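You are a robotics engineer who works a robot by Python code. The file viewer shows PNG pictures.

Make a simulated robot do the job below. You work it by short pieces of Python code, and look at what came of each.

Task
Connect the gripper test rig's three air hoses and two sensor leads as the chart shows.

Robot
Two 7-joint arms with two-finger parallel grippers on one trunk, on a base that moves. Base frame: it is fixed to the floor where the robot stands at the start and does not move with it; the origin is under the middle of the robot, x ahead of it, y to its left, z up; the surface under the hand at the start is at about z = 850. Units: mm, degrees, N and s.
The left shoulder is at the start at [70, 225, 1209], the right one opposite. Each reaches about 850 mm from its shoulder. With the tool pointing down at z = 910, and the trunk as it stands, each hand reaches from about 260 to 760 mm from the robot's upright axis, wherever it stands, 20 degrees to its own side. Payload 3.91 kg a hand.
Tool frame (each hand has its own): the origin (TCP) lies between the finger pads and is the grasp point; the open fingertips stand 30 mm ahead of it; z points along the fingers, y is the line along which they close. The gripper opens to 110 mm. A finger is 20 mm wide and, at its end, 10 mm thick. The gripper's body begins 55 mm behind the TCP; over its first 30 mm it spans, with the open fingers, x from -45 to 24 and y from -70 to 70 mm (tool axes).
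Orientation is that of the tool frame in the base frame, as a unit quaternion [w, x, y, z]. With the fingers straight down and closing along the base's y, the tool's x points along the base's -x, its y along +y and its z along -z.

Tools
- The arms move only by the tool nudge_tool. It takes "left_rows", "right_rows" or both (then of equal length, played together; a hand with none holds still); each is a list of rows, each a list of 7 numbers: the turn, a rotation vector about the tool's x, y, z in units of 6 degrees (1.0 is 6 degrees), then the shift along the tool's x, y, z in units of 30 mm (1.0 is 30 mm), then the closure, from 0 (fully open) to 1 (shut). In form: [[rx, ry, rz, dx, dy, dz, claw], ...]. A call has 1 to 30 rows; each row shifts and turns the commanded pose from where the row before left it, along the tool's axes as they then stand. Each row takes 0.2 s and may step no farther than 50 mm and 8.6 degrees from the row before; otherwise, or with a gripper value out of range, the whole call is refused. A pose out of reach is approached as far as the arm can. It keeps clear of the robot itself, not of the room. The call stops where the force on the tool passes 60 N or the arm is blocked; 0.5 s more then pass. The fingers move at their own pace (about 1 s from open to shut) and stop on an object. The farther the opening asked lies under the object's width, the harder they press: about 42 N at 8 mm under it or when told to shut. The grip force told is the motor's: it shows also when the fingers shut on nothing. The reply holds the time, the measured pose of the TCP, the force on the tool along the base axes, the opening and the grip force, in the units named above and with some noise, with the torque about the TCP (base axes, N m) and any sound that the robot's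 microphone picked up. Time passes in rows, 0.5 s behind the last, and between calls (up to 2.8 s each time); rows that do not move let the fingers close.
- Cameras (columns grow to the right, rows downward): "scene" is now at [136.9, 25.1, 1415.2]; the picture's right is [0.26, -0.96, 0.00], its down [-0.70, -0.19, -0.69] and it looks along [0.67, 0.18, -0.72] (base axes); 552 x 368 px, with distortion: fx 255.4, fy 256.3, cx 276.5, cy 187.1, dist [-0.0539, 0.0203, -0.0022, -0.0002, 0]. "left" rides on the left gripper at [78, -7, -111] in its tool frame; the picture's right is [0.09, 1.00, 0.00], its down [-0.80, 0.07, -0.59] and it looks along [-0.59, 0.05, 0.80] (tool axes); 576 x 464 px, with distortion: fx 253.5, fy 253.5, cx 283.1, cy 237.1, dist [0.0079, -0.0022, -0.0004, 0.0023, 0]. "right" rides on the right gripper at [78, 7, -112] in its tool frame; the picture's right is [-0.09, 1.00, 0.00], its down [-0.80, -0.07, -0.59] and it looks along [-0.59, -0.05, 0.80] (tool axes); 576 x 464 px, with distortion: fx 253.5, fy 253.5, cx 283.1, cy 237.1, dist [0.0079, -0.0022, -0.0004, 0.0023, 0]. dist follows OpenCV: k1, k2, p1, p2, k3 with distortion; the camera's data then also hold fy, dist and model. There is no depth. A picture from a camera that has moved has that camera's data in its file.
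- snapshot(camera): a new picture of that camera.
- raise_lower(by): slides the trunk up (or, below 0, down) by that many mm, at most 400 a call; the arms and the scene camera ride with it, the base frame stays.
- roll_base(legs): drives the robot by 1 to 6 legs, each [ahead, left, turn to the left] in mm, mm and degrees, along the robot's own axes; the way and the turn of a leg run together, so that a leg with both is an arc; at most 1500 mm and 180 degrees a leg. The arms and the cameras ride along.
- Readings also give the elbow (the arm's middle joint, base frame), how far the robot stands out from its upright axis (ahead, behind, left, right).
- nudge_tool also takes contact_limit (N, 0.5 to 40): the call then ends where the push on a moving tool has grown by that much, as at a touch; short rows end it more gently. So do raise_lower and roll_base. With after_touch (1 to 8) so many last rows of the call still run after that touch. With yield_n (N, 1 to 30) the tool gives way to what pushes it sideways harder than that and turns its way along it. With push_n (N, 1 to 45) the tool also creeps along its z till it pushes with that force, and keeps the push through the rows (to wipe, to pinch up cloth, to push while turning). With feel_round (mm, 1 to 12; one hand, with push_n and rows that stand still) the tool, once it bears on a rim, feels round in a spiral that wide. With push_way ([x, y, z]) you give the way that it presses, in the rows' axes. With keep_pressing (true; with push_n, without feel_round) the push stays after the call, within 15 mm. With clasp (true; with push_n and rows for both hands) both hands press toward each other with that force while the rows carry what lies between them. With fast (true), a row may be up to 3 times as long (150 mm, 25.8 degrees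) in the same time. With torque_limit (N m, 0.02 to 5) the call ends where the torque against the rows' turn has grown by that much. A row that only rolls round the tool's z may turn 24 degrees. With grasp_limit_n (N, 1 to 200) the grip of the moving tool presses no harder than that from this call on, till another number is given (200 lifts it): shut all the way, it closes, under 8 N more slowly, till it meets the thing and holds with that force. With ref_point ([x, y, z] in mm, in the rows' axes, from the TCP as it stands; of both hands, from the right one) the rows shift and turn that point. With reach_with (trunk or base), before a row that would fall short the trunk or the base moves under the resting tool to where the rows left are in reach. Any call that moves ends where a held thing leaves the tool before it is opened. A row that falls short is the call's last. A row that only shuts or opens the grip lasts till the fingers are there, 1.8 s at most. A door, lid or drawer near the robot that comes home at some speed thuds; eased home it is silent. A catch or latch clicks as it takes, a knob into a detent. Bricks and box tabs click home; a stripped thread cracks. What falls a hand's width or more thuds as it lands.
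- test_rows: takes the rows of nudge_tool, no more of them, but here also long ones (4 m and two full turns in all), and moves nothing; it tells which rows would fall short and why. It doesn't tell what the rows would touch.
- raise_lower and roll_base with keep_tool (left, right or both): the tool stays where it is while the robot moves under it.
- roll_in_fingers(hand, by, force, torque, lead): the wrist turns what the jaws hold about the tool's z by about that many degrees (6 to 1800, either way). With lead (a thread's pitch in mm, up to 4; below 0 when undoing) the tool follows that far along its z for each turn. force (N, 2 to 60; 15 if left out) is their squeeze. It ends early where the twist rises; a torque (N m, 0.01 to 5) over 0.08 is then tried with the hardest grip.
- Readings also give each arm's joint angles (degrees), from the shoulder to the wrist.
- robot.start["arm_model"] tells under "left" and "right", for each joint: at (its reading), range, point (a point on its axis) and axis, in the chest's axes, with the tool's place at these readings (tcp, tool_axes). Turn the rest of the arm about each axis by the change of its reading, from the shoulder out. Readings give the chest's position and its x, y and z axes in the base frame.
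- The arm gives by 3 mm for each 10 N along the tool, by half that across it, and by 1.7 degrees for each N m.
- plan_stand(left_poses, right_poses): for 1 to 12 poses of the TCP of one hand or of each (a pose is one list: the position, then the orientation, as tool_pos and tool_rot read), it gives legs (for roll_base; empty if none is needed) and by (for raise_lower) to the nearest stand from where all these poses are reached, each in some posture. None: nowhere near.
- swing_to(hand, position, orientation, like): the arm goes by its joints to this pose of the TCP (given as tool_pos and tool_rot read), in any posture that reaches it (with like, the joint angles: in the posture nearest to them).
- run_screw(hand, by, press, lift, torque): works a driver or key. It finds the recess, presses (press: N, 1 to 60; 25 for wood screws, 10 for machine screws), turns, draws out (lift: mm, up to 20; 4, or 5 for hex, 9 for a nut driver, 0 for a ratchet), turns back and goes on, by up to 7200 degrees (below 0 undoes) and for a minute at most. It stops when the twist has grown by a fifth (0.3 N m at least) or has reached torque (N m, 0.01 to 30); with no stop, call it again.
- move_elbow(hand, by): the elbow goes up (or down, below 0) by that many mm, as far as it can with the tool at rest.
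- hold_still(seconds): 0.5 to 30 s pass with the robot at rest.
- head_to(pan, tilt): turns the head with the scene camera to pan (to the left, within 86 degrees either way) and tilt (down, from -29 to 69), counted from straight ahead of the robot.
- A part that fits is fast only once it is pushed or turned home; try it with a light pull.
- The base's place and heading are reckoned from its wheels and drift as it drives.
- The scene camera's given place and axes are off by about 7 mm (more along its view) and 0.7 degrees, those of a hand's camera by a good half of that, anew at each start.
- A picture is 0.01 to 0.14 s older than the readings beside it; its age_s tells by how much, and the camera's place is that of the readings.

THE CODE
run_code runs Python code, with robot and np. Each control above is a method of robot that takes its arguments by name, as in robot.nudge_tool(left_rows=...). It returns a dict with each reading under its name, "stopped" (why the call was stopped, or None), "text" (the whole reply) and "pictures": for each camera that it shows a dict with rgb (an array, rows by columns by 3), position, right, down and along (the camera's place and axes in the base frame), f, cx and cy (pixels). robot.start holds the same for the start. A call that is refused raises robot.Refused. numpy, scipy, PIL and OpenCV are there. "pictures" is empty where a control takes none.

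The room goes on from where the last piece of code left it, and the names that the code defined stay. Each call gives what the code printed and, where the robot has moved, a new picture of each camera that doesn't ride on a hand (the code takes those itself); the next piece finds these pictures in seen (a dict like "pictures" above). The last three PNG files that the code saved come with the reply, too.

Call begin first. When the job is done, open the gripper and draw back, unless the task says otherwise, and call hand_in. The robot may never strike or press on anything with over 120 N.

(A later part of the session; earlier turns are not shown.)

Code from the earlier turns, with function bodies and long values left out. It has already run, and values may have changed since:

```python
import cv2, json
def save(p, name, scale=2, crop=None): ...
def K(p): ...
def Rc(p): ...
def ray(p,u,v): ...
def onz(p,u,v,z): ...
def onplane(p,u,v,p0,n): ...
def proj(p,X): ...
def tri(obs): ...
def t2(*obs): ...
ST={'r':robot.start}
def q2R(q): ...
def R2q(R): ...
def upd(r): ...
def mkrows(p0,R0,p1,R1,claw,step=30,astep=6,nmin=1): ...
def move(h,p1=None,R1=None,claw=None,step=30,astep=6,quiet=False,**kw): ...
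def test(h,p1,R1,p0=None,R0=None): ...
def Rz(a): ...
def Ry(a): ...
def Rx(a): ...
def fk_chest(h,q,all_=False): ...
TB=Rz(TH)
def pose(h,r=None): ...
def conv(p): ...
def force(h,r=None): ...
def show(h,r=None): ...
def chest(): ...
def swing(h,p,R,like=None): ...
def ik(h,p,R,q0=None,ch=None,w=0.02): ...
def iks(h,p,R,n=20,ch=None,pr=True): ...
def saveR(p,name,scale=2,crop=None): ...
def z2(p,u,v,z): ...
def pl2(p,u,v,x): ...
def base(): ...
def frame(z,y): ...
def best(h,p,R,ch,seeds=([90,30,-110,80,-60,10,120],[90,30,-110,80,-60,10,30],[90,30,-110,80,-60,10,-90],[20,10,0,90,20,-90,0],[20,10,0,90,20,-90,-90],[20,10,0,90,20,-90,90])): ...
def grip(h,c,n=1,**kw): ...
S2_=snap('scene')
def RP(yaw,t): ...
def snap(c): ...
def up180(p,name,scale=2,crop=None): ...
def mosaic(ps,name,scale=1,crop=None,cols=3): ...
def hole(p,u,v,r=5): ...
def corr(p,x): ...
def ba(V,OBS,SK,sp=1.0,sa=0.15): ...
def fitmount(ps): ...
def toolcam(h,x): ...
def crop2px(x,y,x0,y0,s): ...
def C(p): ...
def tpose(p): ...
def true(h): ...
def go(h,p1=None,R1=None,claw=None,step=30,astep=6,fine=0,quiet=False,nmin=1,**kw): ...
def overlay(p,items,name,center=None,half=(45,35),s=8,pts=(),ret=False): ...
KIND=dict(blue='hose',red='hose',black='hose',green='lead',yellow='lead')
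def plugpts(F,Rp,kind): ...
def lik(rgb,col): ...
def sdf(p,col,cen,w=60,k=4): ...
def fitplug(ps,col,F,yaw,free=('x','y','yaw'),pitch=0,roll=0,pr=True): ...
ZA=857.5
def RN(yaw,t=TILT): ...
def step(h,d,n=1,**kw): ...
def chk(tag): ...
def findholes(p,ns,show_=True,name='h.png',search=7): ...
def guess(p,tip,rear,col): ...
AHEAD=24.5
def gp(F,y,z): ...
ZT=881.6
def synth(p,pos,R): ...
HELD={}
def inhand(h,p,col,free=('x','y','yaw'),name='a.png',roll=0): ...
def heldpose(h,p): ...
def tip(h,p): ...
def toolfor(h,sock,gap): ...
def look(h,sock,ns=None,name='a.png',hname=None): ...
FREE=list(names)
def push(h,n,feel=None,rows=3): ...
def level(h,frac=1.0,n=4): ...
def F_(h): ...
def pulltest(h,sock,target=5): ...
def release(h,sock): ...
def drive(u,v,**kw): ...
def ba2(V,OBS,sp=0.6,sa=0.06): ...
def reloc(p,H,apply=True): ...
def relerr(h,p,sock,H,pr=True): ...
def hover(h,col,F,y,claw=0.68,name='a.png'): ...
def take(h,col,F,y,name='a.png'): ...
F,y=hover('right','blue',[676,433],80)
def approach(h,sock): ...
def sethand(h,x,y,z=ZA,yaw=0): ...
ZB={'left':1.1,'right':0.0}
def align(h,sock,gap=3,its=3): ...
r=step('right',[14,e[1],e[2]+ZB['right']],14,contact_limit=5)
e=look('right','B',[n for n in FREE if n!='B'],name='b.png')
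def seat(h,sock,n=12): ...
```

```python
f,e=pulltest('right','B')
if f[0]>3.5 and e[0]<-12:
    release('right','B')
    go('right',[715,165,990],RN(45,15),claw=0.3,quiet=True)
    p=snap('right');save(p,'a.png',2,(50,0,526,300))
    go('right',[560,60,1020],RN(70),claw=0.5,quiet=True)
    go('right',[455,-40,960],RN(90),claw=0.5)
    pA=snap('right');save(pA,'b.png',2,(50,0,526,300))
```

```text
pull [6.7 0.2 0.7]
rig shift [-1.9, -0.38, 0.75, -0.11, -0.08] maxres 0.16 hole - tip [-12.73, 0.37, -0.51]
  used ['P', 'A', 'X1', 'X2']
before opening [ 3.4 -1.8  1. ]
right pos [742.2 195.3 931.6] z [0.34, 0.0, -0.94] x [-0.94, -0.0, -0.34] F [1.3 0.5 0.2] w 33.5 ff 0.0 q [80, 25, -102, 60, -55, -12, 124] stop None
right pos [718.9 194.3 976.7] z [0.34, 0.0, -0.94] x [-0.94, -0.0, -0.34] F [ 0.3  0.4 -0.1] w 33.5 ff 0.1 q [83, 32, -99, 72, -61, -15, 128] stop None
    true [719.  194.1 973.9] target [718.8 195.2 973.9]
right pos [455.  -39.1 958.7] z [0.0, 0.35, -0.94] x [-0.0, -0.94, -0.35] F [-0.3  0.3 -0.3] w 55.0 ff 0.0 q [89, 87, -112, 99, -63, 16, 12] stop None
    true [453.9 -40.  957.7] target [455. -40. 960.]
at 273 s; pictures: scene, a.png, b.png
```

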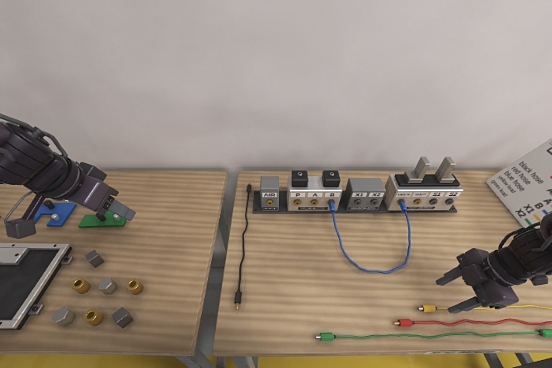

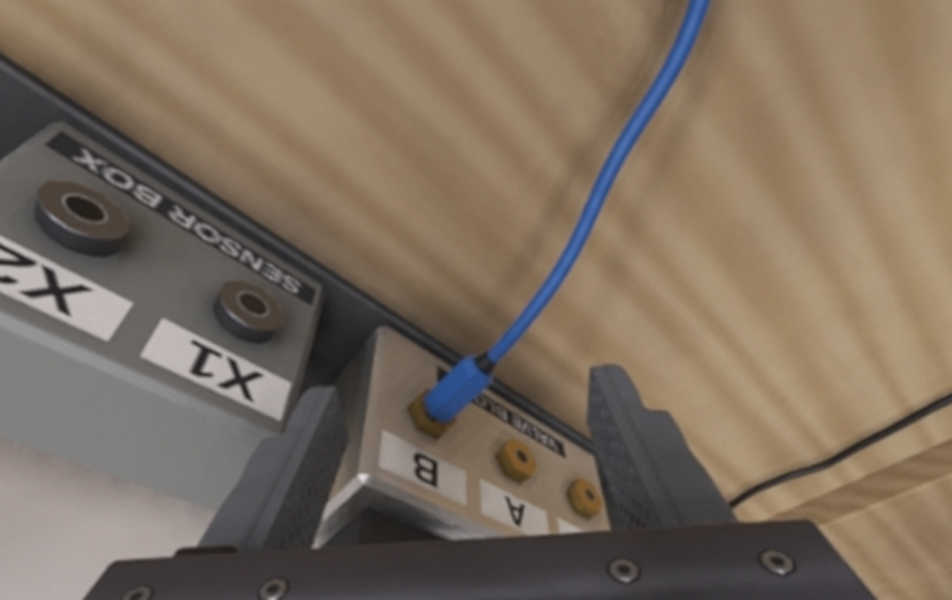

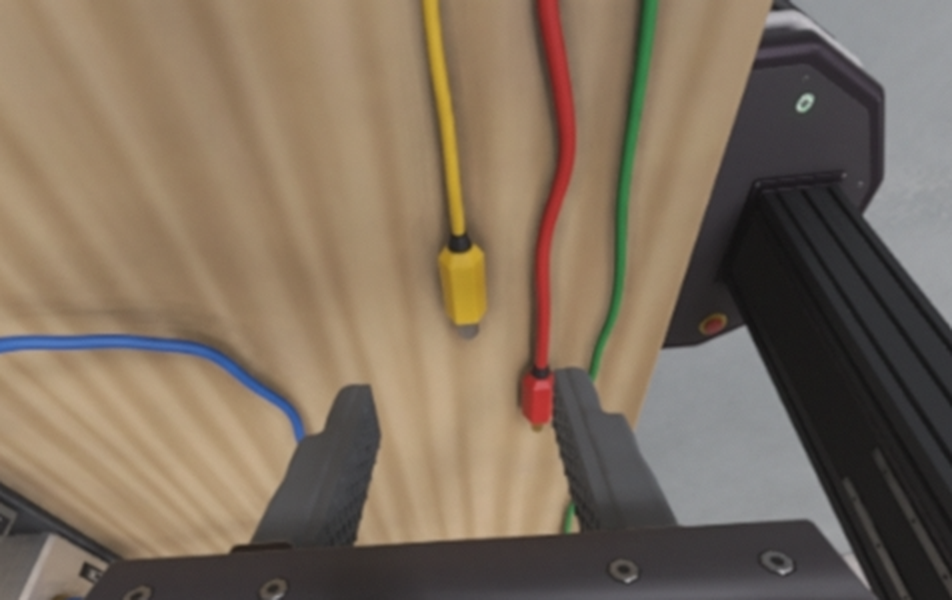

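```python
ZB['right']=0.35
F,y=guess(pA,(50+469/2,334/2),(50+458/2,234/2),'yellow');F,y,s=fitplug([pA],'yellow',F,y)
F,y=hover('right','yellow',F,y,claw=0.735)
```

```text
yellow {'x': 454.47, 'y': -7.65, 'yaw': 89.43} med res 0.61 px
yellow {'x': 453.6, 'y': -6.5, 'yaw': 89.83} med res 0.42 px
right pos [454.1 -28.3 904.2] z [-0.0, 0.34, -0.94] x [-0.01, -0.94, -0.34] F [-0.2 -0.   0.3] w 29.1 ff 0.1 q [82, 82, -115, 95, -52, 15, 14] stop None
    true [452.4 -30.  904.8] target [453.5 -31.  905. ]
yellow {'x': 453.29, 'y': -6.44, 'yaw': 89.19} med res 0.52 px
crop origin 201 127 scale 4
at 276 s; pictures: scene, a.png
```

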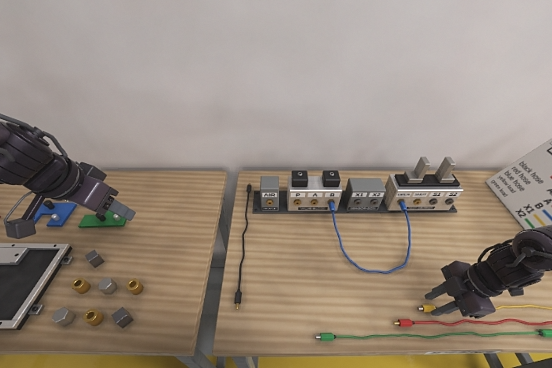

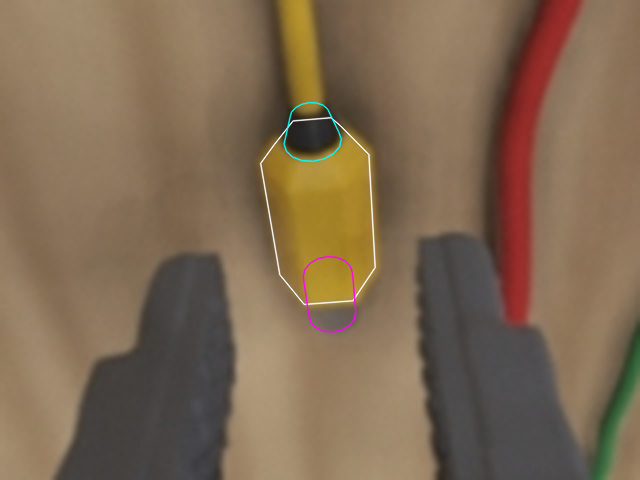

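```python
def inhand(h,p,col,free=('x','y'),name='a.png',roll=0):
    q=synth(p,[0,0,ZT],RN(0));F,y,s=fitplug([q],col,[AHEAD,0,ZA],0,free,roll=roll)
    Rp=Rz(y)@Ry(s['pitch'])@Rx(s['roll'])
    HELD[h]=dict(F=RN(0).T@(F-[0,0,ZT]),R=RN(0).T@Rp,col=col,kind=KIND[col],pic=p)
    if name: overlay(q,[(F,Rp,KIND[col])],name,half=(40,45),s=7)
    return s
take('right','yellow',F,y)
if 14<ST['r']['right_grip_width']<18:
    go('right',[480,130,990],RN(80),step=15,astep=4,quiet=True)
    go('right',[620,140,990],RN(35),step=15,astep=4)
    e=approach('right','X1')
```

```text
touch True [454.5 -31.9 881.3]
right pos [455.1 -31.5 881.9] z [0.0, 0.34, -0.94] x [-0.02, -0.94, -0.34] F [ 0.4 -0.   0.9] w 16.1 ff 42.1 q [79, 79, -116, 92, -48, 16, 14] stop None
right pos [454.7 -33.2 912.1] z [0.0, 0.34, -0.94] x [-0.02, -0.94, -0.34] F [-0.3 -0.7  0.3] w 16.1 ff 42.1 q [82, 82, -113, 96, -54, 16, 14] stop None
yellow {'x': 24.27, 'y': -0.93} med res 3.27 px
crop origin 242 169 scale 7
right pos [620.  141.5 991. ] z [0.28, 0.2, -0.94] x [-0.77, -0.54, -0.35] F [ 0.4 -0.8  0.5] w 16.1 ff 41.8 q [84, 57, -99, 98, -56, -7, 94] stop None
    true [621.2 140.7 989.9] target [620. 140. 990.]
right pos [719.7 105.3 934.1] z [0.34, -0.0, -0.94] x [-0.94, 0.0, -0.34] F [ 0.4 -0.4  0.2] w 16.1 ff 42.1 q [79, 39, -100, 68, -53, -12, 118] stop None
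    true [719.5 106.5 933.7] target [719.  105.8 932.6]
rig shift [-0.63, 0.69, 0.69, -0.07, -0.08] maxres 0.13 hole - tip [12.91, 0.02, -0.25]
at 291 s; pictures: scene, a.png, b.png, h.png
```

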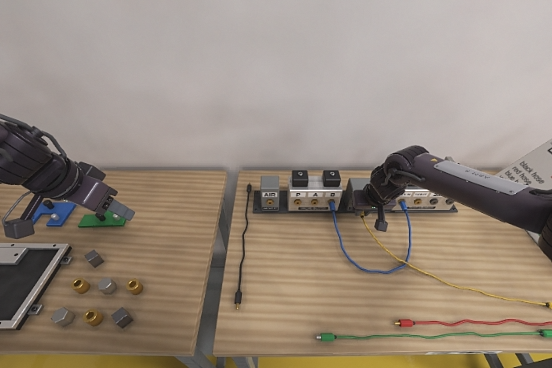

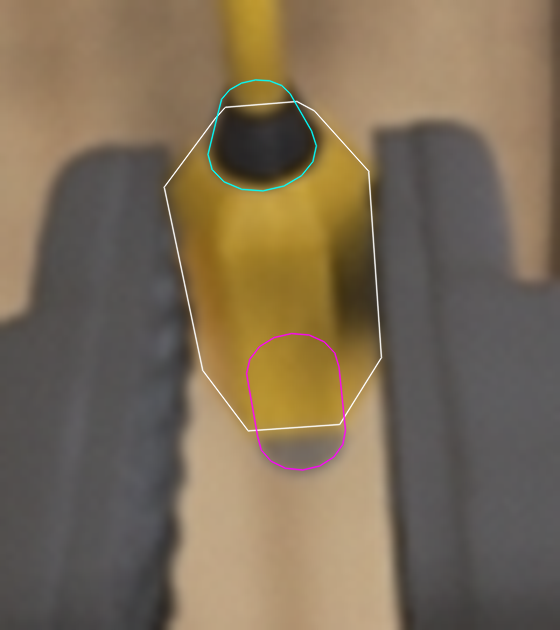

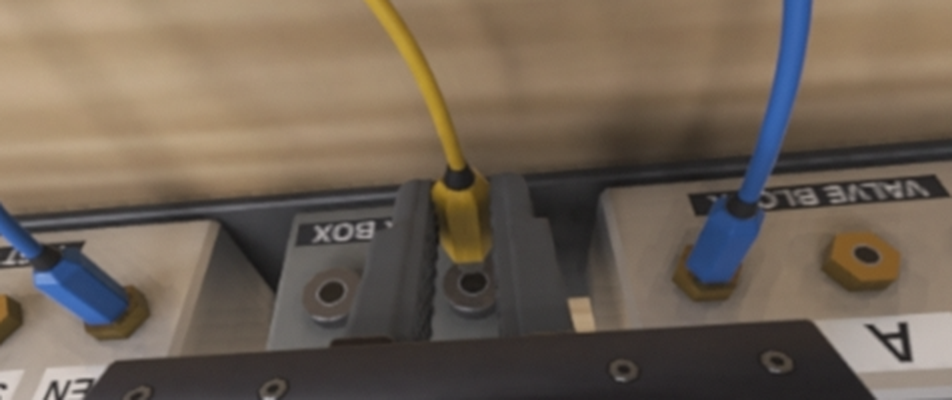

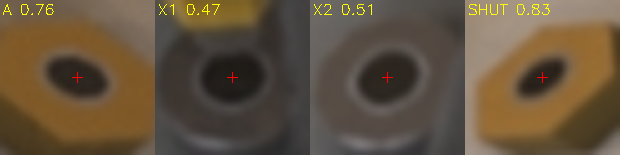

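```python
e=align('right','X1',gap=4)
r=step('right',[14,e[1],e[2]+ZB['right']],14,contact_limit=5);show('right')
e=look('right','X1',[n for n in FREE if n!='X1'],name='b.png')
```

```text
rig shift [-0.65, 0.58, 0.68, -0.03, -0.06] maxres 0.03 hole - tip [12.89, -0.1, -0.26]
  used ['A', 'X2', 'SHUT']
rig shift [0.5, -0.28, 0.09, -0.14, -0.09] maxres 0.12 hole - tip [4.34, -0.23, 0.29]
  used ['A', 'X2', 'SHUT']
rig shift [0.69, 0.7, 0.17, -0.17, -0.05] maxres 0.16 hole - tip [4.08, -0.12, -0.88]
  used ['A', 'X2', 'SHUT']
rig shift [0.0, 1.25, 0.22, -0.16, -0.1] maxres 0.08 hole - tip [3.64, 0.18, 0.45]
  used ['A', 'X2', 'SHUT']
crop origin 243 180 scale 7
right pos [732.7 106.5 933.6] z [0.34, 0.0, -0.94] x [-0.94, -0.01, -0.34] F [ 1.3 -0.2 -3.3] w 16.1 ff 41.8 q [79, 37, -100, 64, -53, -10, 116] stop stopped in row 5 (right hand): the force on the tool changed by as much as was asked; the commanded pose now lies on the row's line, as far along as the tool got
rig shift [-0.44, -0.13, 0.02, -0.12, -0.04] maxres 0.14 hole - tip [0.93, -0.21, -0.59]
  used ['A', 'X2', 'SHUT']
crop origin 243 180 scale 7
at 296 s; pictures: scene, a.png, b.png
```

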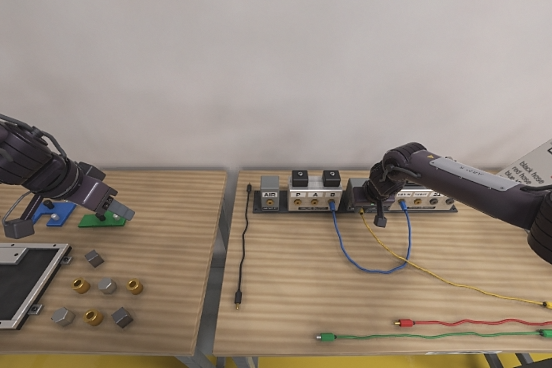

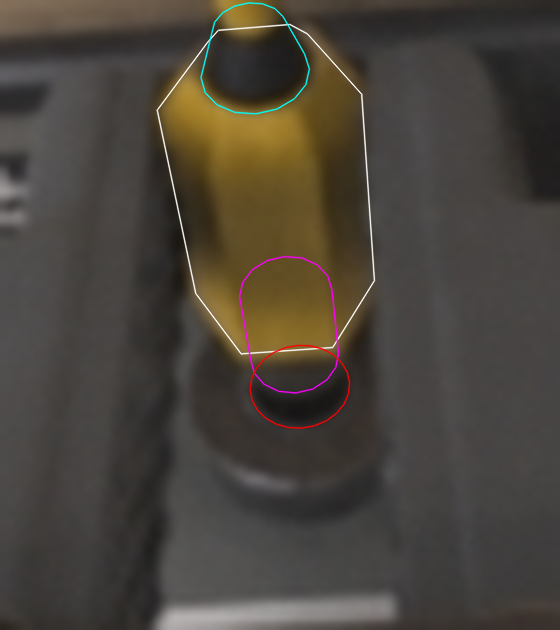

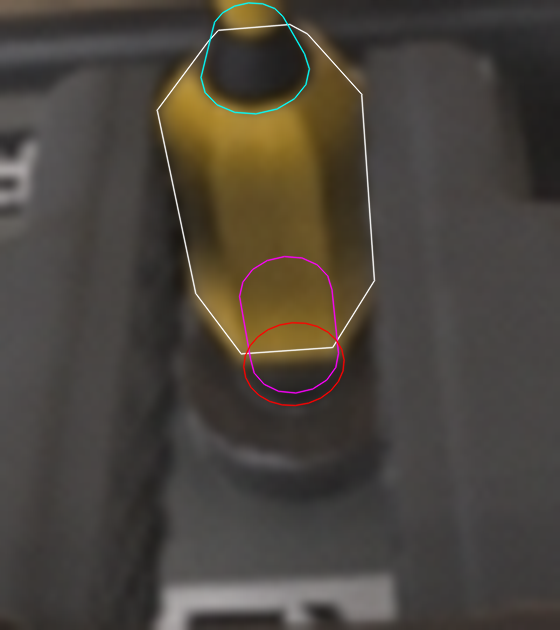

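```python
ok=seat('right','X1')
```

```text
right pos [740.8 106.9 935.8] z [0.3, 0.01, -0.95] x [-0.95, -0.01, -0.3] F [-4.  -0.9  2.1] w 16.1 ff 41.9 q [79, 34, -99, 58, -56, -6, 113] stop stopped in row 3 (right hand): it sank and bears again, or is held from two sides; the commanded pose is now the measured one
   >> ["right joints allow a turn about the tool's z of: [250.0, -310.0]", 'the right tool went since the first touch: [5.0, 1.5, 1.5]']
rig shift [-0.07, 0.15, 0.23, 0.05, -0.01] maxres 0.01 hole - tip [-6.12, -0.18, -0.75]
  used ['A', 'X2']
right pos [738.4 105.8 934.6] z [0.34, 0.0, -0.94] x [-0.94, 0.0, -0.34] F [-2.1  0.5  0.2] w 16.1 ff 41.9 q [78, 36, -99, 62, -53, -10, 115] stop None
rig shift [-0.0, 1.46, 0.79, 0.03, 0.01] maxres 0.01 hole - tip [-5.97, -0.21, -0.62]
  used ['A', 'X2']
right pos [743.3 106.7 933.7] z [0.33, 0.01, -0.94] x [-0.94, 0.0, -0.33] F [-10.2   0.6   2.8] w 16.1 ff 42.4 q [78, 34, -99, 58, -54, -8, 114] stop None
   >> heard: snap
rig shift [-0.45, -0.03, -0.06, 0.01, 0.0] maxres 0.00 hole - tip [-10.17, -0.16, -0.62]
  used ['A', 'X2']
crop origin 243 180 scale 7
at 302 s; pictures: scene, a.png
```

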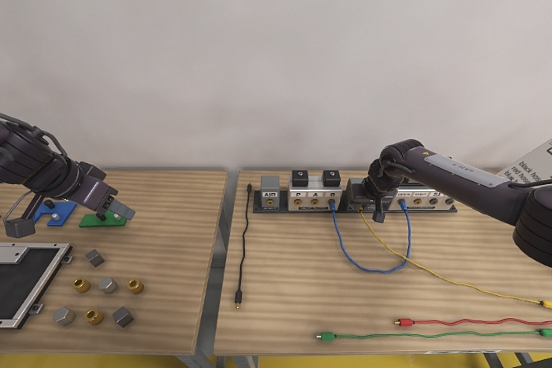

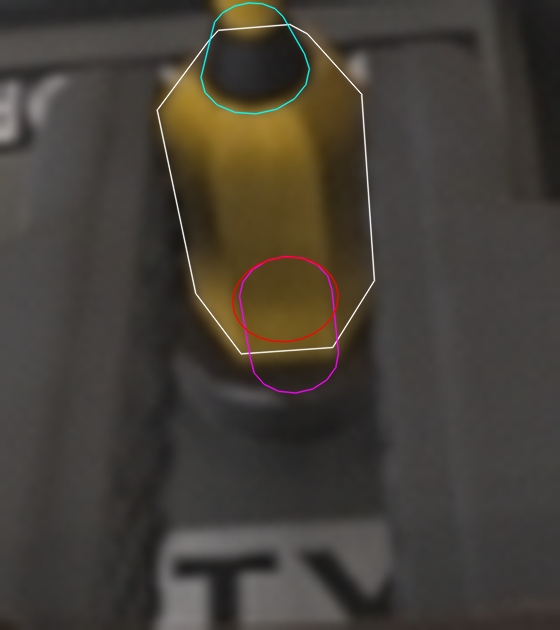

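```python
r=step('right',[3,0,0],4,contact_limit=10);show('right');e1=look('right','X1',[n for n in FREE if n!='X1'],name=None)
f,e=pulltest('right','X1')
if f[0]>3.5 and abs(e[0]-e1[0])<0.8:
    release('right','X1')
    go('right',[725,70,990],RN(65,15),claw=0.3,quiet=True)
    p=snap('right');save(p,'a.png',3,(150,80,426,300))
    go('right',[520,40,1020],RN(70),claw=0.5,quiet=True)
    S5=snap('scene');save(S5,'b.png',2)
```

```text
right pos [743.4 106.6 933.9] z [0.33, 0.0, -0.94] x [-0.94, -0.0, -0.33] F [-17.6   0.3   4.5] w 16.1 ff 41.7 q [78, 33, -99, 57, -54, -8, 113] stop None
rig shift [-0.1, 0.56, 0.8, -0.05, 0.04] maxres 0.01 hole - tip [-10.3, -0.19, -0.56]
  used ['A', 'X2']
pull [ 5.7 -0.3 -2. ]
rig shift [1.07, -0.47, -0.59, -0.04, 0.01] maxres 0.01 hole - tip [-10.18, -0.16, -0.63]
  used ['A', 'X2']
before opening [ 2.  -0.1 -0.3]
right pos [743.4 105.5 932.7] z [0.34, 0.0, -0.94] x [-0.94, 0.0, -0.34] F [-0.4  0.1  0.7] w 33.4 ff 0.0 q [78, 36, -98, 60, -53, -10, 114] stop None
right pos [721.3 105.3 976.5] z [0.34, -0.0, -0.94] x [-0.94, 0.0, -0.34] F [ 0.5 -0.7  1. ] w 33.4 ff 0.1 q [81, 42, -96, 72, -59, -13, 118] stop None
    true [719.9 103.6 974.9] target [719.9 105.3 975. ]
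at 320 s; pictures: scene, a.png, b.png
```

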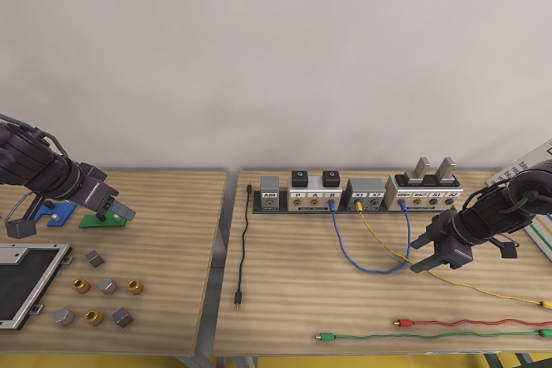

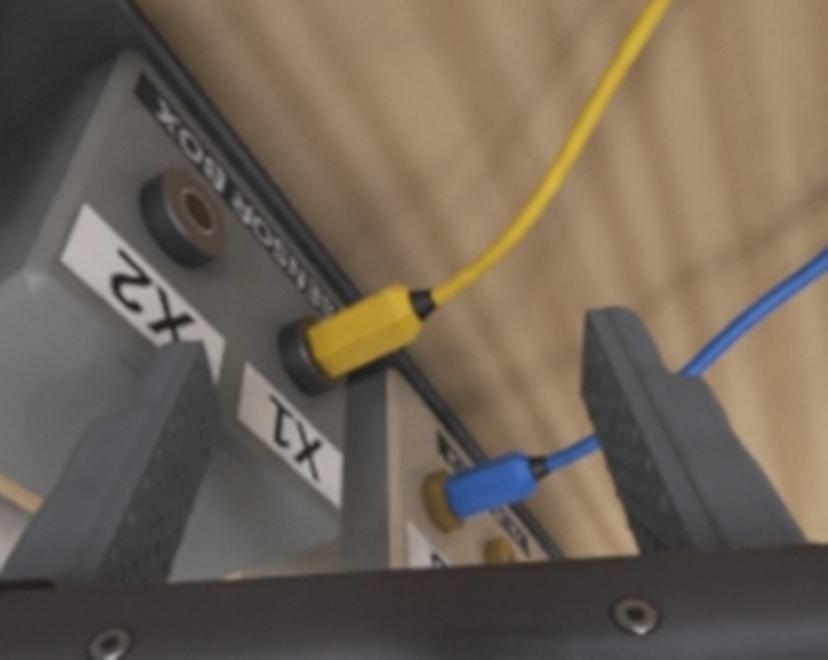

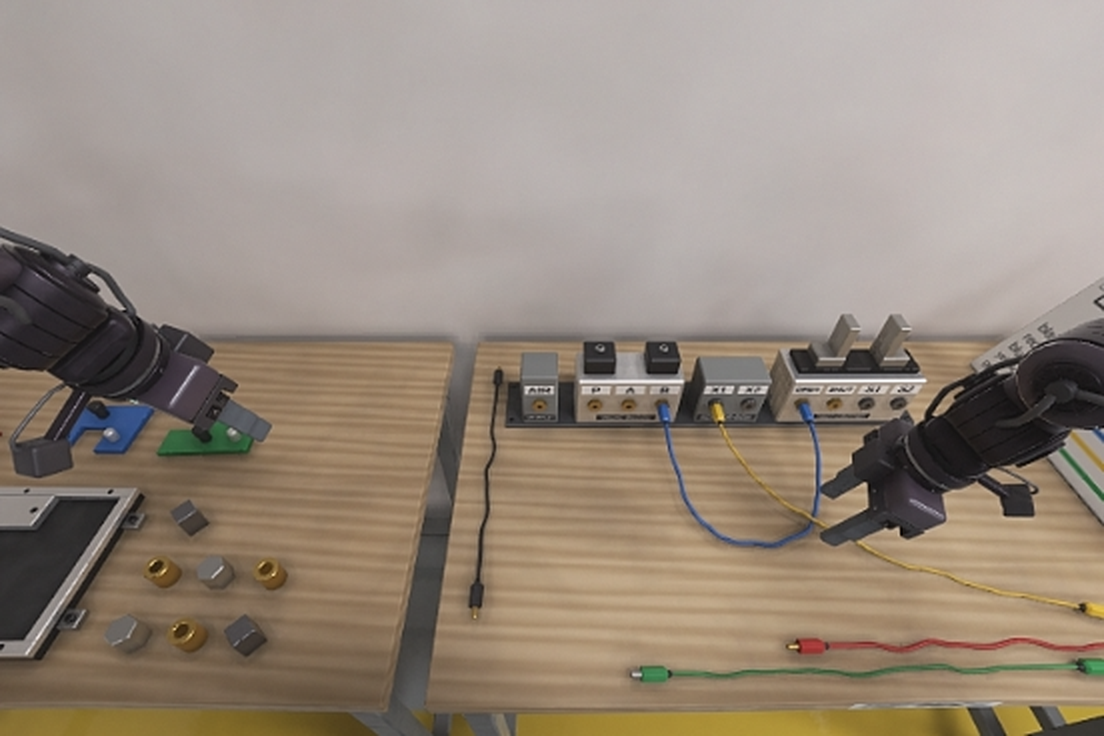

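```python
ZB['right']=0.45
go('right',[423,35,960],RN(90),claw=0.735,quiet=True)
pA=snap('right');save(pA,'b.png',1.5,(100,50,476,280))
def autoguess(p,col,F,y):
    c=C(p);m=(lik(p['rgb'],col)>0).astype(np.uint8);m[262:]=0
    d=cv2.distanceTransform(m,cv2.DIST_L2,5);uv=proj(c,np.array([F[0],F[1],ZA])-15*Rz(y)[:,0])
    yy,xx=np.mgrid[:m.shape[0],:m.shape[1]];d[np.hypot(xx-uv[0],yy-uv[1])>45]=0
    b=d>0.85*d.max();cen=onz(c,xx[b].mean(),yy[b].mean(),ZA)
    return cen+15*Rz(y)[:,0]
F=autoguess(pA,'red',[423,60],90);print(F);F,y,s=fitplug([pA],'red',F,90)
F,y=hover('right','red',F,y,claw=0.735)
```

```text
[419.7  67.  857.5]
red {'x': 419.85, 'y': 66.26, 'yaw': 89.93} med res 0.38 px
red {'x': 419.69, 'y': 66.04, 'yaw': 89.84} med res 0.38 px
right pos [419.   43.1 907.4] z [0.0, 0.34, -0.94] x [-0.0, -0.94, -0.34] F [-0.6  0.5  0.3] w 29.1 ff 0.1 q [81, 84, -116, 110, -49, 6, 23] stop None
    true [418.9  40.  906.8] target [419.6  41.5 905. ]
red {'x': 420.01, 'y': 63.33, 'yaw': 89.38} med res 0.46 px
crop origin 201 125 scale 4
at 324 s; pictures: scene, b.png, a.png
```

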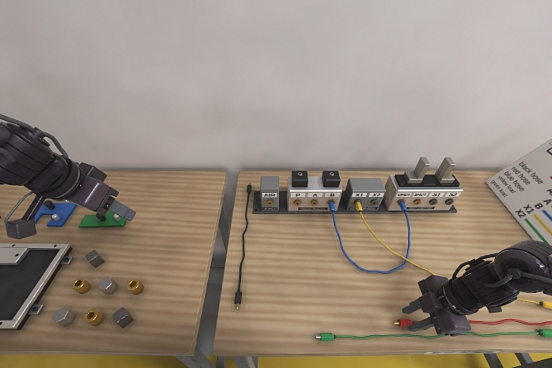

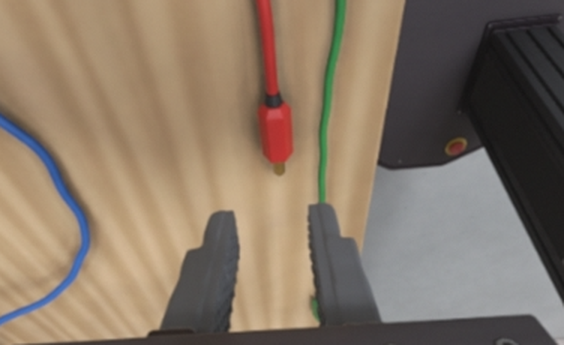

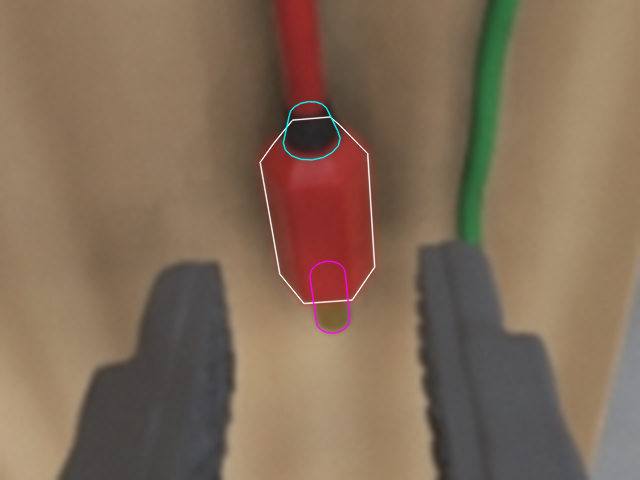

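```python
F[1]=64.8
take('right','red',F,y)
if 14<ST['r']['right_grip_width']<18:
    go('right',[470,170,960],RN(80),step=15,astep=4,quiet=True)
    go('right',[540,260,965],RN(55),step=15,astep=4,quiet=True)
    go('right',[630,275,965],RN(25),step=15,astep=4)
    e=approach('right','A')
```

```text
touch True [418.5  41.6 880.9]
right pos [420.3  41.9 881.7] z [0.0, 0.34, -0.94] x [-0.01, -0.94, -0.34] F [ 1.5 -0.4  1.1] w 16.2 ff 42.0 q [77, 81, -117, 106, -44, 6, 22] stop None
right pos [420.4  42.1 912.4] z [0.0, 0.34, -0.94] x [-0.01, -0.94, -0.34] F [ 0.2 -0.2 -0.3] w 16.2 ff 41.9 q [80, 84, -114, 110, -50, 6, 23] stop None
red {'x': 24.51, 'y': -0.51} med res 1.78 px
crop origin 242 169 scale 7
right pos [630.7 274.5 964.8] z [0.31, 0.14, -0.94] x [-0.85, -0.4, -0.34] F [ 0.3 -1.5 -0.1] w 16.2 ff 41.7 q [79, 35, -96, 92, -59, -19, 116] stop None
    true [630.7 274.8 965.6] target [630. 275. 965.]
right pos [715.5 246.4 933.4] z [0.34, 0.0, -0.94] x [-0.94, -0.01, -0.34] F [-0.2  0.1 -0.3] w 16.2 ff 41.8 q [76, 24, -95, 66, -59, -20, 128] stop None
    true [715.7 247.8 931.4] target [716.7 248.3 932.5]
rig shift [-0.26, 0.82, -0.89, 0.02, 0.02] maxres 0.18 hole - tip [14.68, 1.21, 0.24]
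at 340 s; pictures: scene, a.png, b.png, h.png
```

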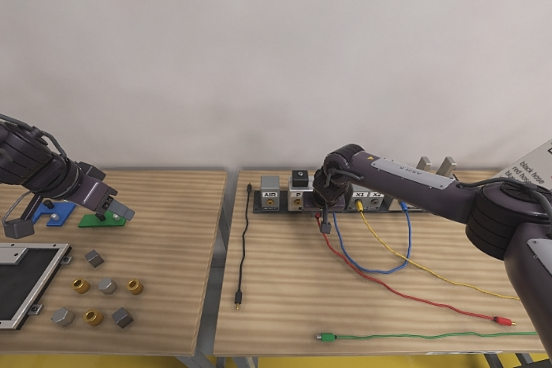

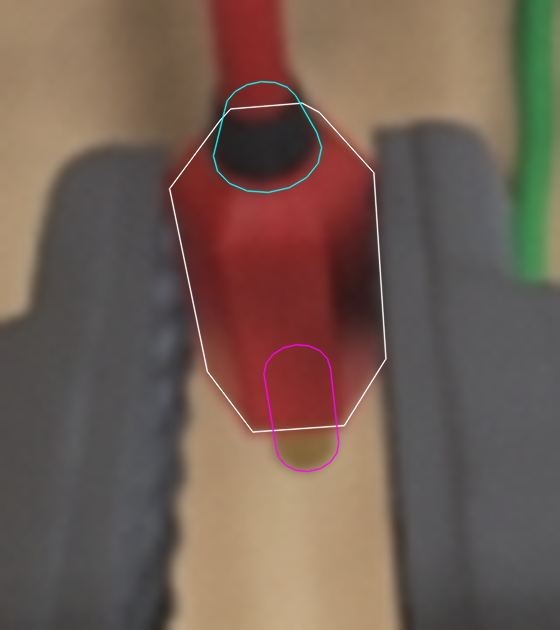

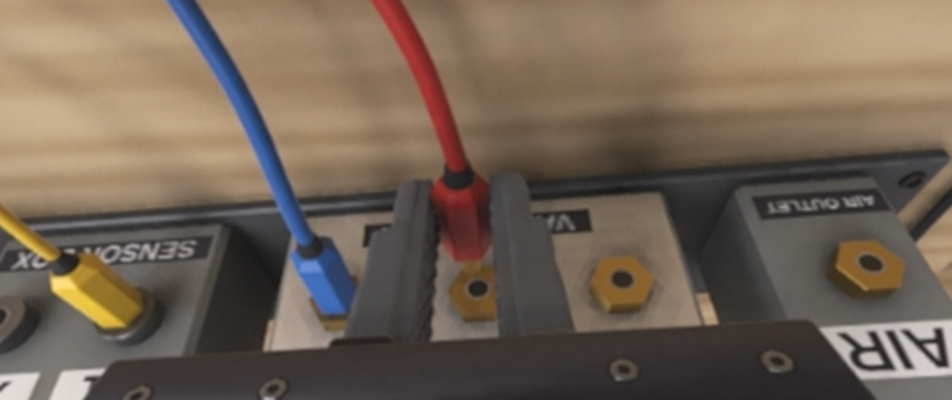

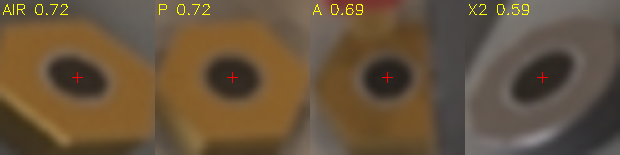

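```python
sethand('right',24.5,-0.75)
def insert(h,sock):
    e=align(h,sock,gap=4,its=2)
    r=step(h,[14,e[1],e[2]+ZB[h]],14,contact_limit=5);show(h)
    e=look(h,sock,[n for n in FREE if n!=sock],name='b.png')
    if np.hypot(e[1],e[2]+ZB[h])>2: print('off centre');return False
    return seat(h,sock)
ok=insert('right','A')
```

```text
rig shift [-0.27, 0.76, -0.83, 0.05, 0.03] maxres 0.06 hole - tip [14.67, 1.38, 0.31]
  used ['AIR', 'P', 'X2']
rig shift [-0.92, -0.85, -0.61, 0.01, -0.04] maxres 0.01 hole - tip [3.41, -0.08, -0.49]
  used ['AIR', 'P', 'X2']
rig shift [-0.87, -0.77, -0.65, -0.02, -0.06] maxres 0.02 hole - tip [3.46, -0.0, -0.53]
  used ['AIR', 'P', 'X2']
crop origin 244 180 scale 7
right pos [733.3 247.9 934.3] z [0.34, -0.0, -0.94] x [-0.94, -0.0, -0.34] F [-1.6 -0.9 -1. ] w 16.2 ff 42.2 q [76, 20, -95, 58, -59, -18, 125] stop stopped in row 13 (right hand): the force on the tool changed by as much as was asked; the commanded pose now lies on the row's line, as far along as the tool got
rig shift [-1.35, -0.06, -0.63, -0.01, 0.0] maxres 0.00 hole - tip [-4.34, -0.08, -0.42]
  used ['AIR', 'P', 'X2']
crop origin 244 180 scale 7
right pos [740.1 249.5 935.6] z [0.31, -0.01, -0.95] x [-0.95, -0.0, -0.31] F [-3.4 -0.7  1.5] w 16.2 ff 42.2 q [77, 17, -95, 54, -60, -16, 124] stop stopped in row 3 (right hand): it sank and bears again, or is held from two sides; the commanded pose is now the measured one
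   >> ["right joints allow a turn about the tool's z of: [200.0, -330.0]", 'the right tool went since the first touch: [5.0, 1.8, 0.9]']
rig shift [-1.18, 0.36, 0.47, 0.03, 0.05] maxres 0.06 hole - tip [-9.19, -0.07, -0.4]
  used ['AIR', 'P', 'X2']
right pos [739.1 249.4 933.4] z [0.34, 0.01, -0.94] x [-0.94, -0.0, -0.34] F [-4.  -1.   0.3] w 16.2 ff 41.9 q [76, 19, -95, 56, -58, -17, 124] stop None
rig shift [-0.36, -0.36, -0.42, -0.0, 0.1] maxres 0.03 hole - tip [-9.15, -0.05, -0.4]
  used ['AIR', 'P', 'X2']
right pos [745.2 249.1 934.2] z [0.33, 0.0, -0.94] x [-0.94, -0.0, -0.33] F [-11.1  -1.7   2.3] w 16.2 ff 41.7 q [76, 18, -94, 53, -58, -16, 122] stop None
   >> heard: snap
rig shift [-0.96, -0.51, 0.49, -0.02, 0.05] maxres 0.03 hole - tip [-13.57, -0.03, -0.34]
  used ['AIR', 'P']
crop origin 244 180 scale 7
at 350 s; pictures: scene, b.png, a.png
```

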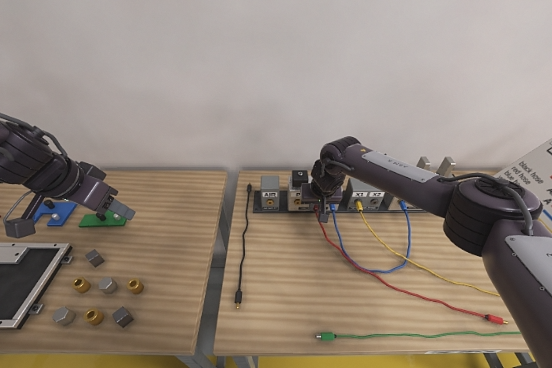

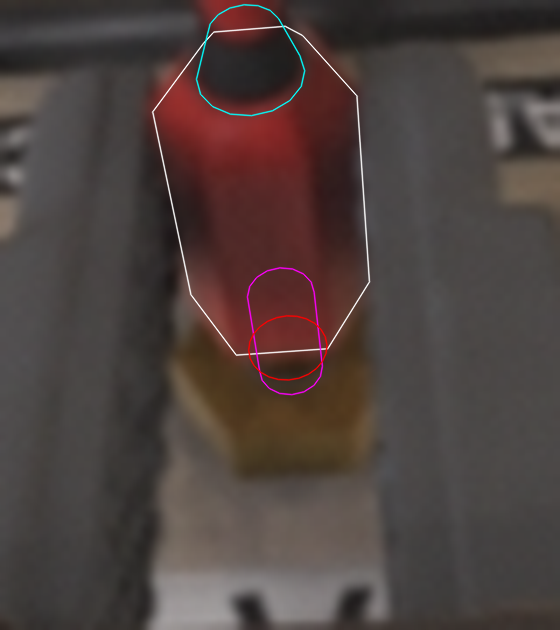

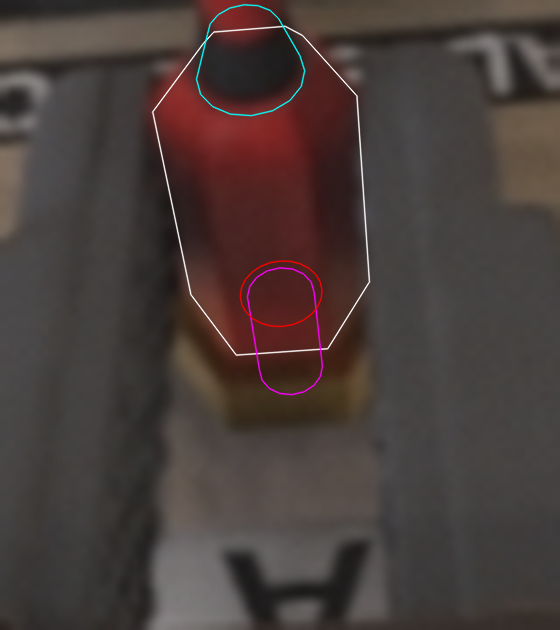

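```python
def finish(h,sock):
    e1=look(h,sock,[n for n in FREE if n!=sock],name=None)
    f,e=pulltest(h,sock)
    if f[0]>3.5 and abs(e[0]-e1[0])<0.8:
        release(h,sock);return True
    print('PULL TEST FAILED');return False
print('post top',onplane(S2_,990/2,530/2,[0,-870,0],np.array([0,1.,0])))
if finish('right','A'):
    go('right',[620,170,1080],RN(20,20),claw=0.5,quiet=True)
    go('right',[500,130,1240],RN(25,25),claw=0.5)
    print(TB.T@np.array(ST['r']['right_elbow']))
    drive(80,-270)
    r=upd(robot.head_to(pan=10,tilt=52))
    S5=snap('scene');save(S5,'b.png',2)
```

```text
post top [ 466.5 -870.  1146.2]
rig shift [-0.97, -0.54, 0.5, -0.01, 0.05] maxres 0.03 hole - tip [-13.58, -0.06, -0.33]
  used ['AIR', 'P']
pull [ 6.2 -0.9  1. ]
rig shift [-0.37, -0.41, -0.66, 0.02, -0.0] maxres 0.00 hole - tip [-13.5, -0.07, -0.54]
  used ['AIR', 'P']
before opening [ 1.4 -0.6  2.6]
right pos [745.1 249.4 934. ] z [0.34, 0.0, -0.94] x [-0.94, 0.0, -0.34] F [0.7 0.6 1. ] w 33.4 ff 0.0 q [76, 18, -94, 55, -58, -17, 123] stop None
right pos [721.6 250.4 975.3] z [0.34, 0.0, -0.94] x [-0.94, -0.0, -0.34] F [ 0.9  0.2 -0.1] w 33.4 ff 0.0 q [79, 24, -91, 67, -65, -20, 129] stop None
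    true [720.4 249.8 975.6] target [721.9 249.1 976.3]
right pos [ 500.9  132.1 1240.4] z [0.38, 0.17, -0.91] x [-0.82, -0.38, -0.42] F [ 0.1 -0.3 -0.3] w 55.6 ff 0.1 q [141, 73, -111, 131, -81, 15, 126] stop None
    true [ 502.7  131.4 1239.8] target [ 500.  130. 1240.]
[ 223.1 -129.4 1406.7]
base [  74.  -264.4   -0.2] None
at 369 s; pictures: scene, b.png
```

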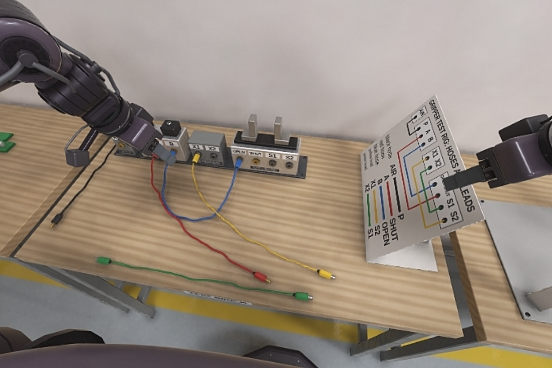

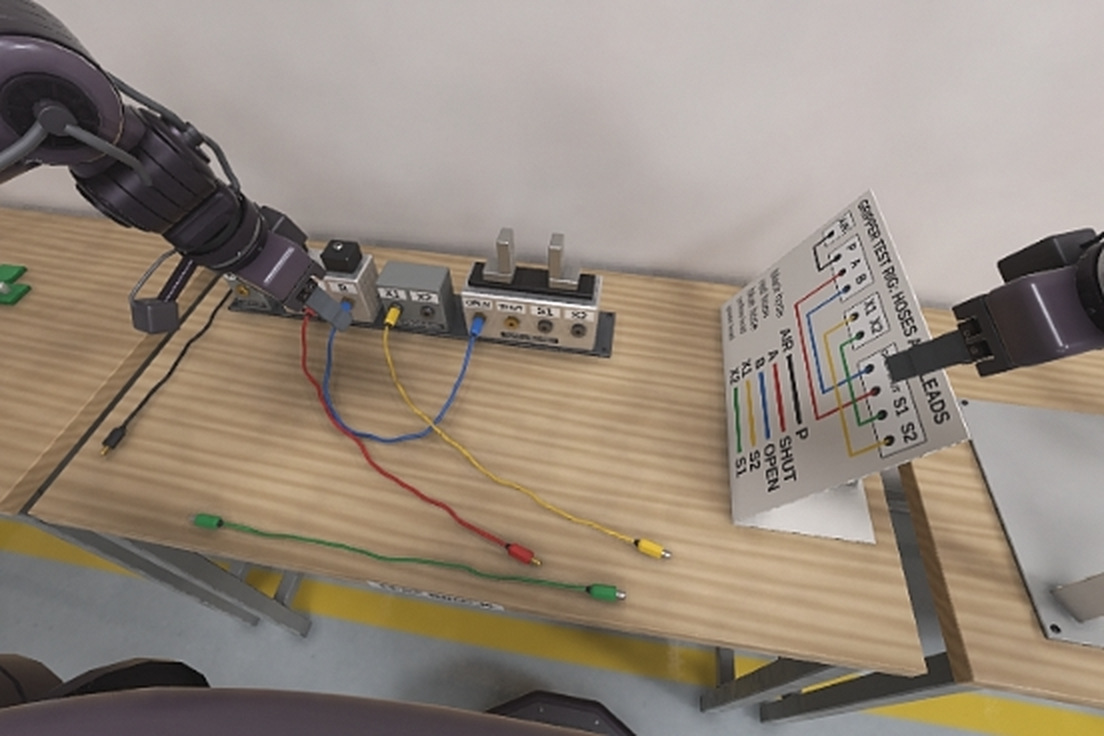

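```python
G={}
for col,tp,rr in[('yellow',(672,555),(634,542)),('red',(541,563),(503,545)),('green',(626,596),(585,590))]:
    G[col]=guess(S5,(tp[0]/2,tp[1]/2),(rr[0]/2,rr[1]/2),col);print(col,G[col])
go('left',[640,-100,1060],RN(-10),claw=0.0,quiet=True)
go('left',[690,-148,975],RN(-5,25))
p=snap('left');H=findholes(p,FREE,search=10);save(p,'b.png',1.5,(0,50,576,300));reloc(p,H)
go('left',[560,-230,1000],RN(-60),claw=0.68,quiet=True)
F,y=G['yellow'];go('left',gp(F,y,960),RN(y));pA=snap('left')
F=autoguess(pA,'yellow',F,y);F,y,s=fitplug([pA],'yellow',F,y)
overlay(pA,[(F,Rz(y),'lead')],'a.png',half=(80,60),s=4)
```

```text
yellow (array([ 452.1, -358.8,  857.5]), np.float64(-100.5177955018512))
red (array([ 415.5, -189.7,  857.5]), np.float64(-105.36242454863407))
green (array([ 388.6, -303.4,  857.5]), np.float64(-88.74154818077841))
left pos [ 688.8 -147.3  971.2] z [0.42, -0.04, -0.91] x [-0.9, 0.08, -0.42] F [ 0.4  0.8 -0.4] w 110.1 ff 0.0 q [80, 31, -96, 82, -58, -24, 130] stop None
    true [ 688.5 -146.2  973.2] target [ 690. -148.  975.]
rig offset [-2.94, 2.11, 1.32, 0.28] res px [-0.06, -0.07, -0.01, -0.01, 0.06, 0.05, 0.02, -0.06]
left pos [ 456.3 -333.9  960.1] z [-0.06, -0.34, -0.94] x [0.18, 0.92, -0.35] F [ 0.5 -0.3  0.4] w 35.0 ff 0.1 q [83, 18, -105, 101, -55, -4, 70] stop None
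    true [ 454.8 -334.6  960.9] target [ 456.6 -334.7  960. ]
yellow {'x': 450.63, 'y': -358.8, 'yaw': -103.78} med res 0.32 px
crop origin 202 79 scale 4
at 377 s; pictures: scene, h.png, b.png, a.png
```

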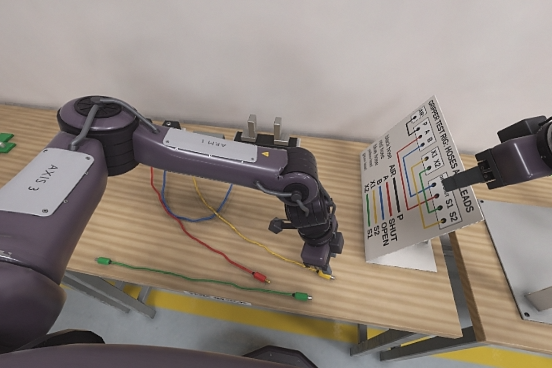

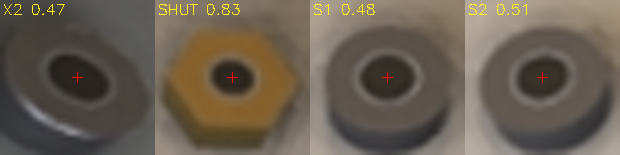

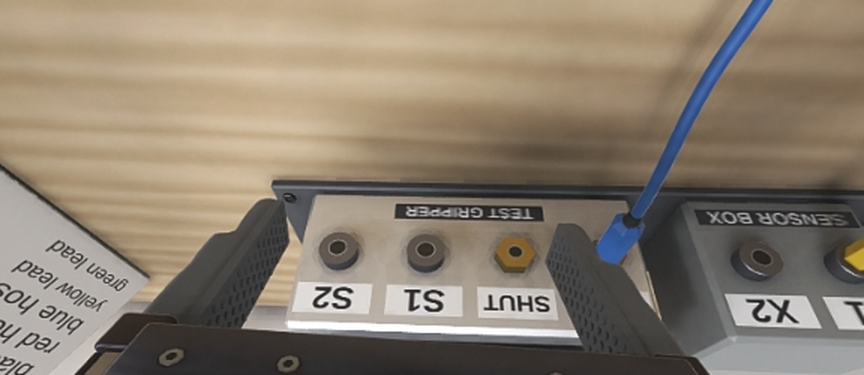

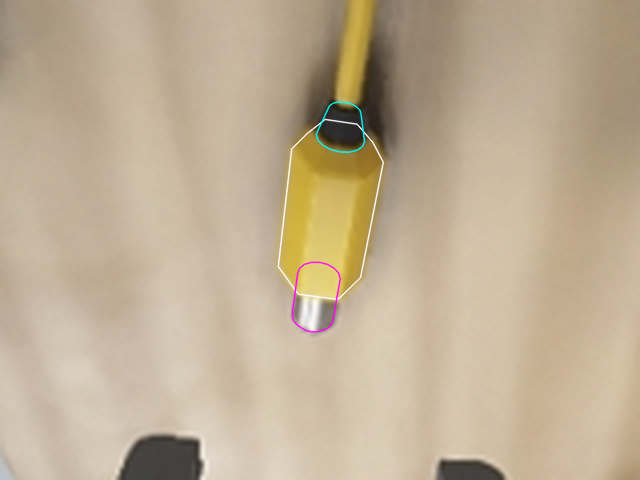

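```python
F,y=hover('left','yellow',F,y,name=None)
take('left','yellow',F,y)
if 14<ST['r']['left_grip_width']<18:
    go('left',[540,-280,945],RN(-70),step=15,astep=4,quiet=True)
    go('left',[630,-225,945],RN(-25),step=15,astep=4)
    e=approach('left','S2')
```

```text
yellow {'x': 451.42, 'y': -357.27, 'yaw': -104.82} med res 0.54 px
left pos [ 459.8 -334.9  905.1] z [-0.09, -0.33, -0.94] x [0.24, 0.91, -0.34] F [0.1 0.7 0. ] w 35.0 ff 0.1 q [78, 15, -110, 94, -50, -3, 61] stop None
    true [ 457.7 -335.   904.5] target [ 457.7 -333.6  905. ]
yellow {'x': 451.56, 'y': -357.36, 'yaw': -104.66} med res 0.82 px
crop origin 198 129 scale 4
touch True [ 458.6 -333.6  882.4]
left pos [ 458.7 -333.5  882.4] z [-0.09, -0.34, -0.94] x [0.24, 0.91, -0.35] F [-0.1  0.7  1.5] w 16.2 ff 42.2 q [76, 14, -111, 91, -48, -4, 59] stop None
left pos [ 458.6 -333.   912.8] z [-0.08, -0.33, -0.94] x [0.23, 0.91, -0.34] F [ 0.4  1.  -1.3] w 16.2 ff 42.0 q [78, 16, -109, 95, -51, -4, 62] stop None
yellow {'x': 35.22, 'y': -1.12} med res 5.53 px
crop origin 234 181 scale 7
left pos [ 629.1 -222.2  942.2] z [0.31, -0.15, -0.94] x [-0.85, 0.39, -0.35] F [0.4 0.3 0.7] w 16.2 ff 42.0 q [76, 26, -96, 85, -59, -22, 119] stop None
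    true [ 627.5 -223.2  944.4] target [ 630. -225.  945.]
left pos [ 706.3 -199.2  932.3] z [0.35, 0.0, -0.94] x [-0.94, -0.0, -0.35] F [-0.2  0.5 -0.8] w 16.2 ff 42.3 q [75, 15, -93, 61, -62, -24, 131] stop None
    true [ 707.5 -200.6  932.6] target [ 706.6 -200.2  934.1]
rig shift [0.59, -0.63, -1.67, 0.31, -0.03] maxres 0.05 hole - tip [13.7, -0.14, -0.14]
at 394 s; pictures: scene, a.png, b.png, h.png
```

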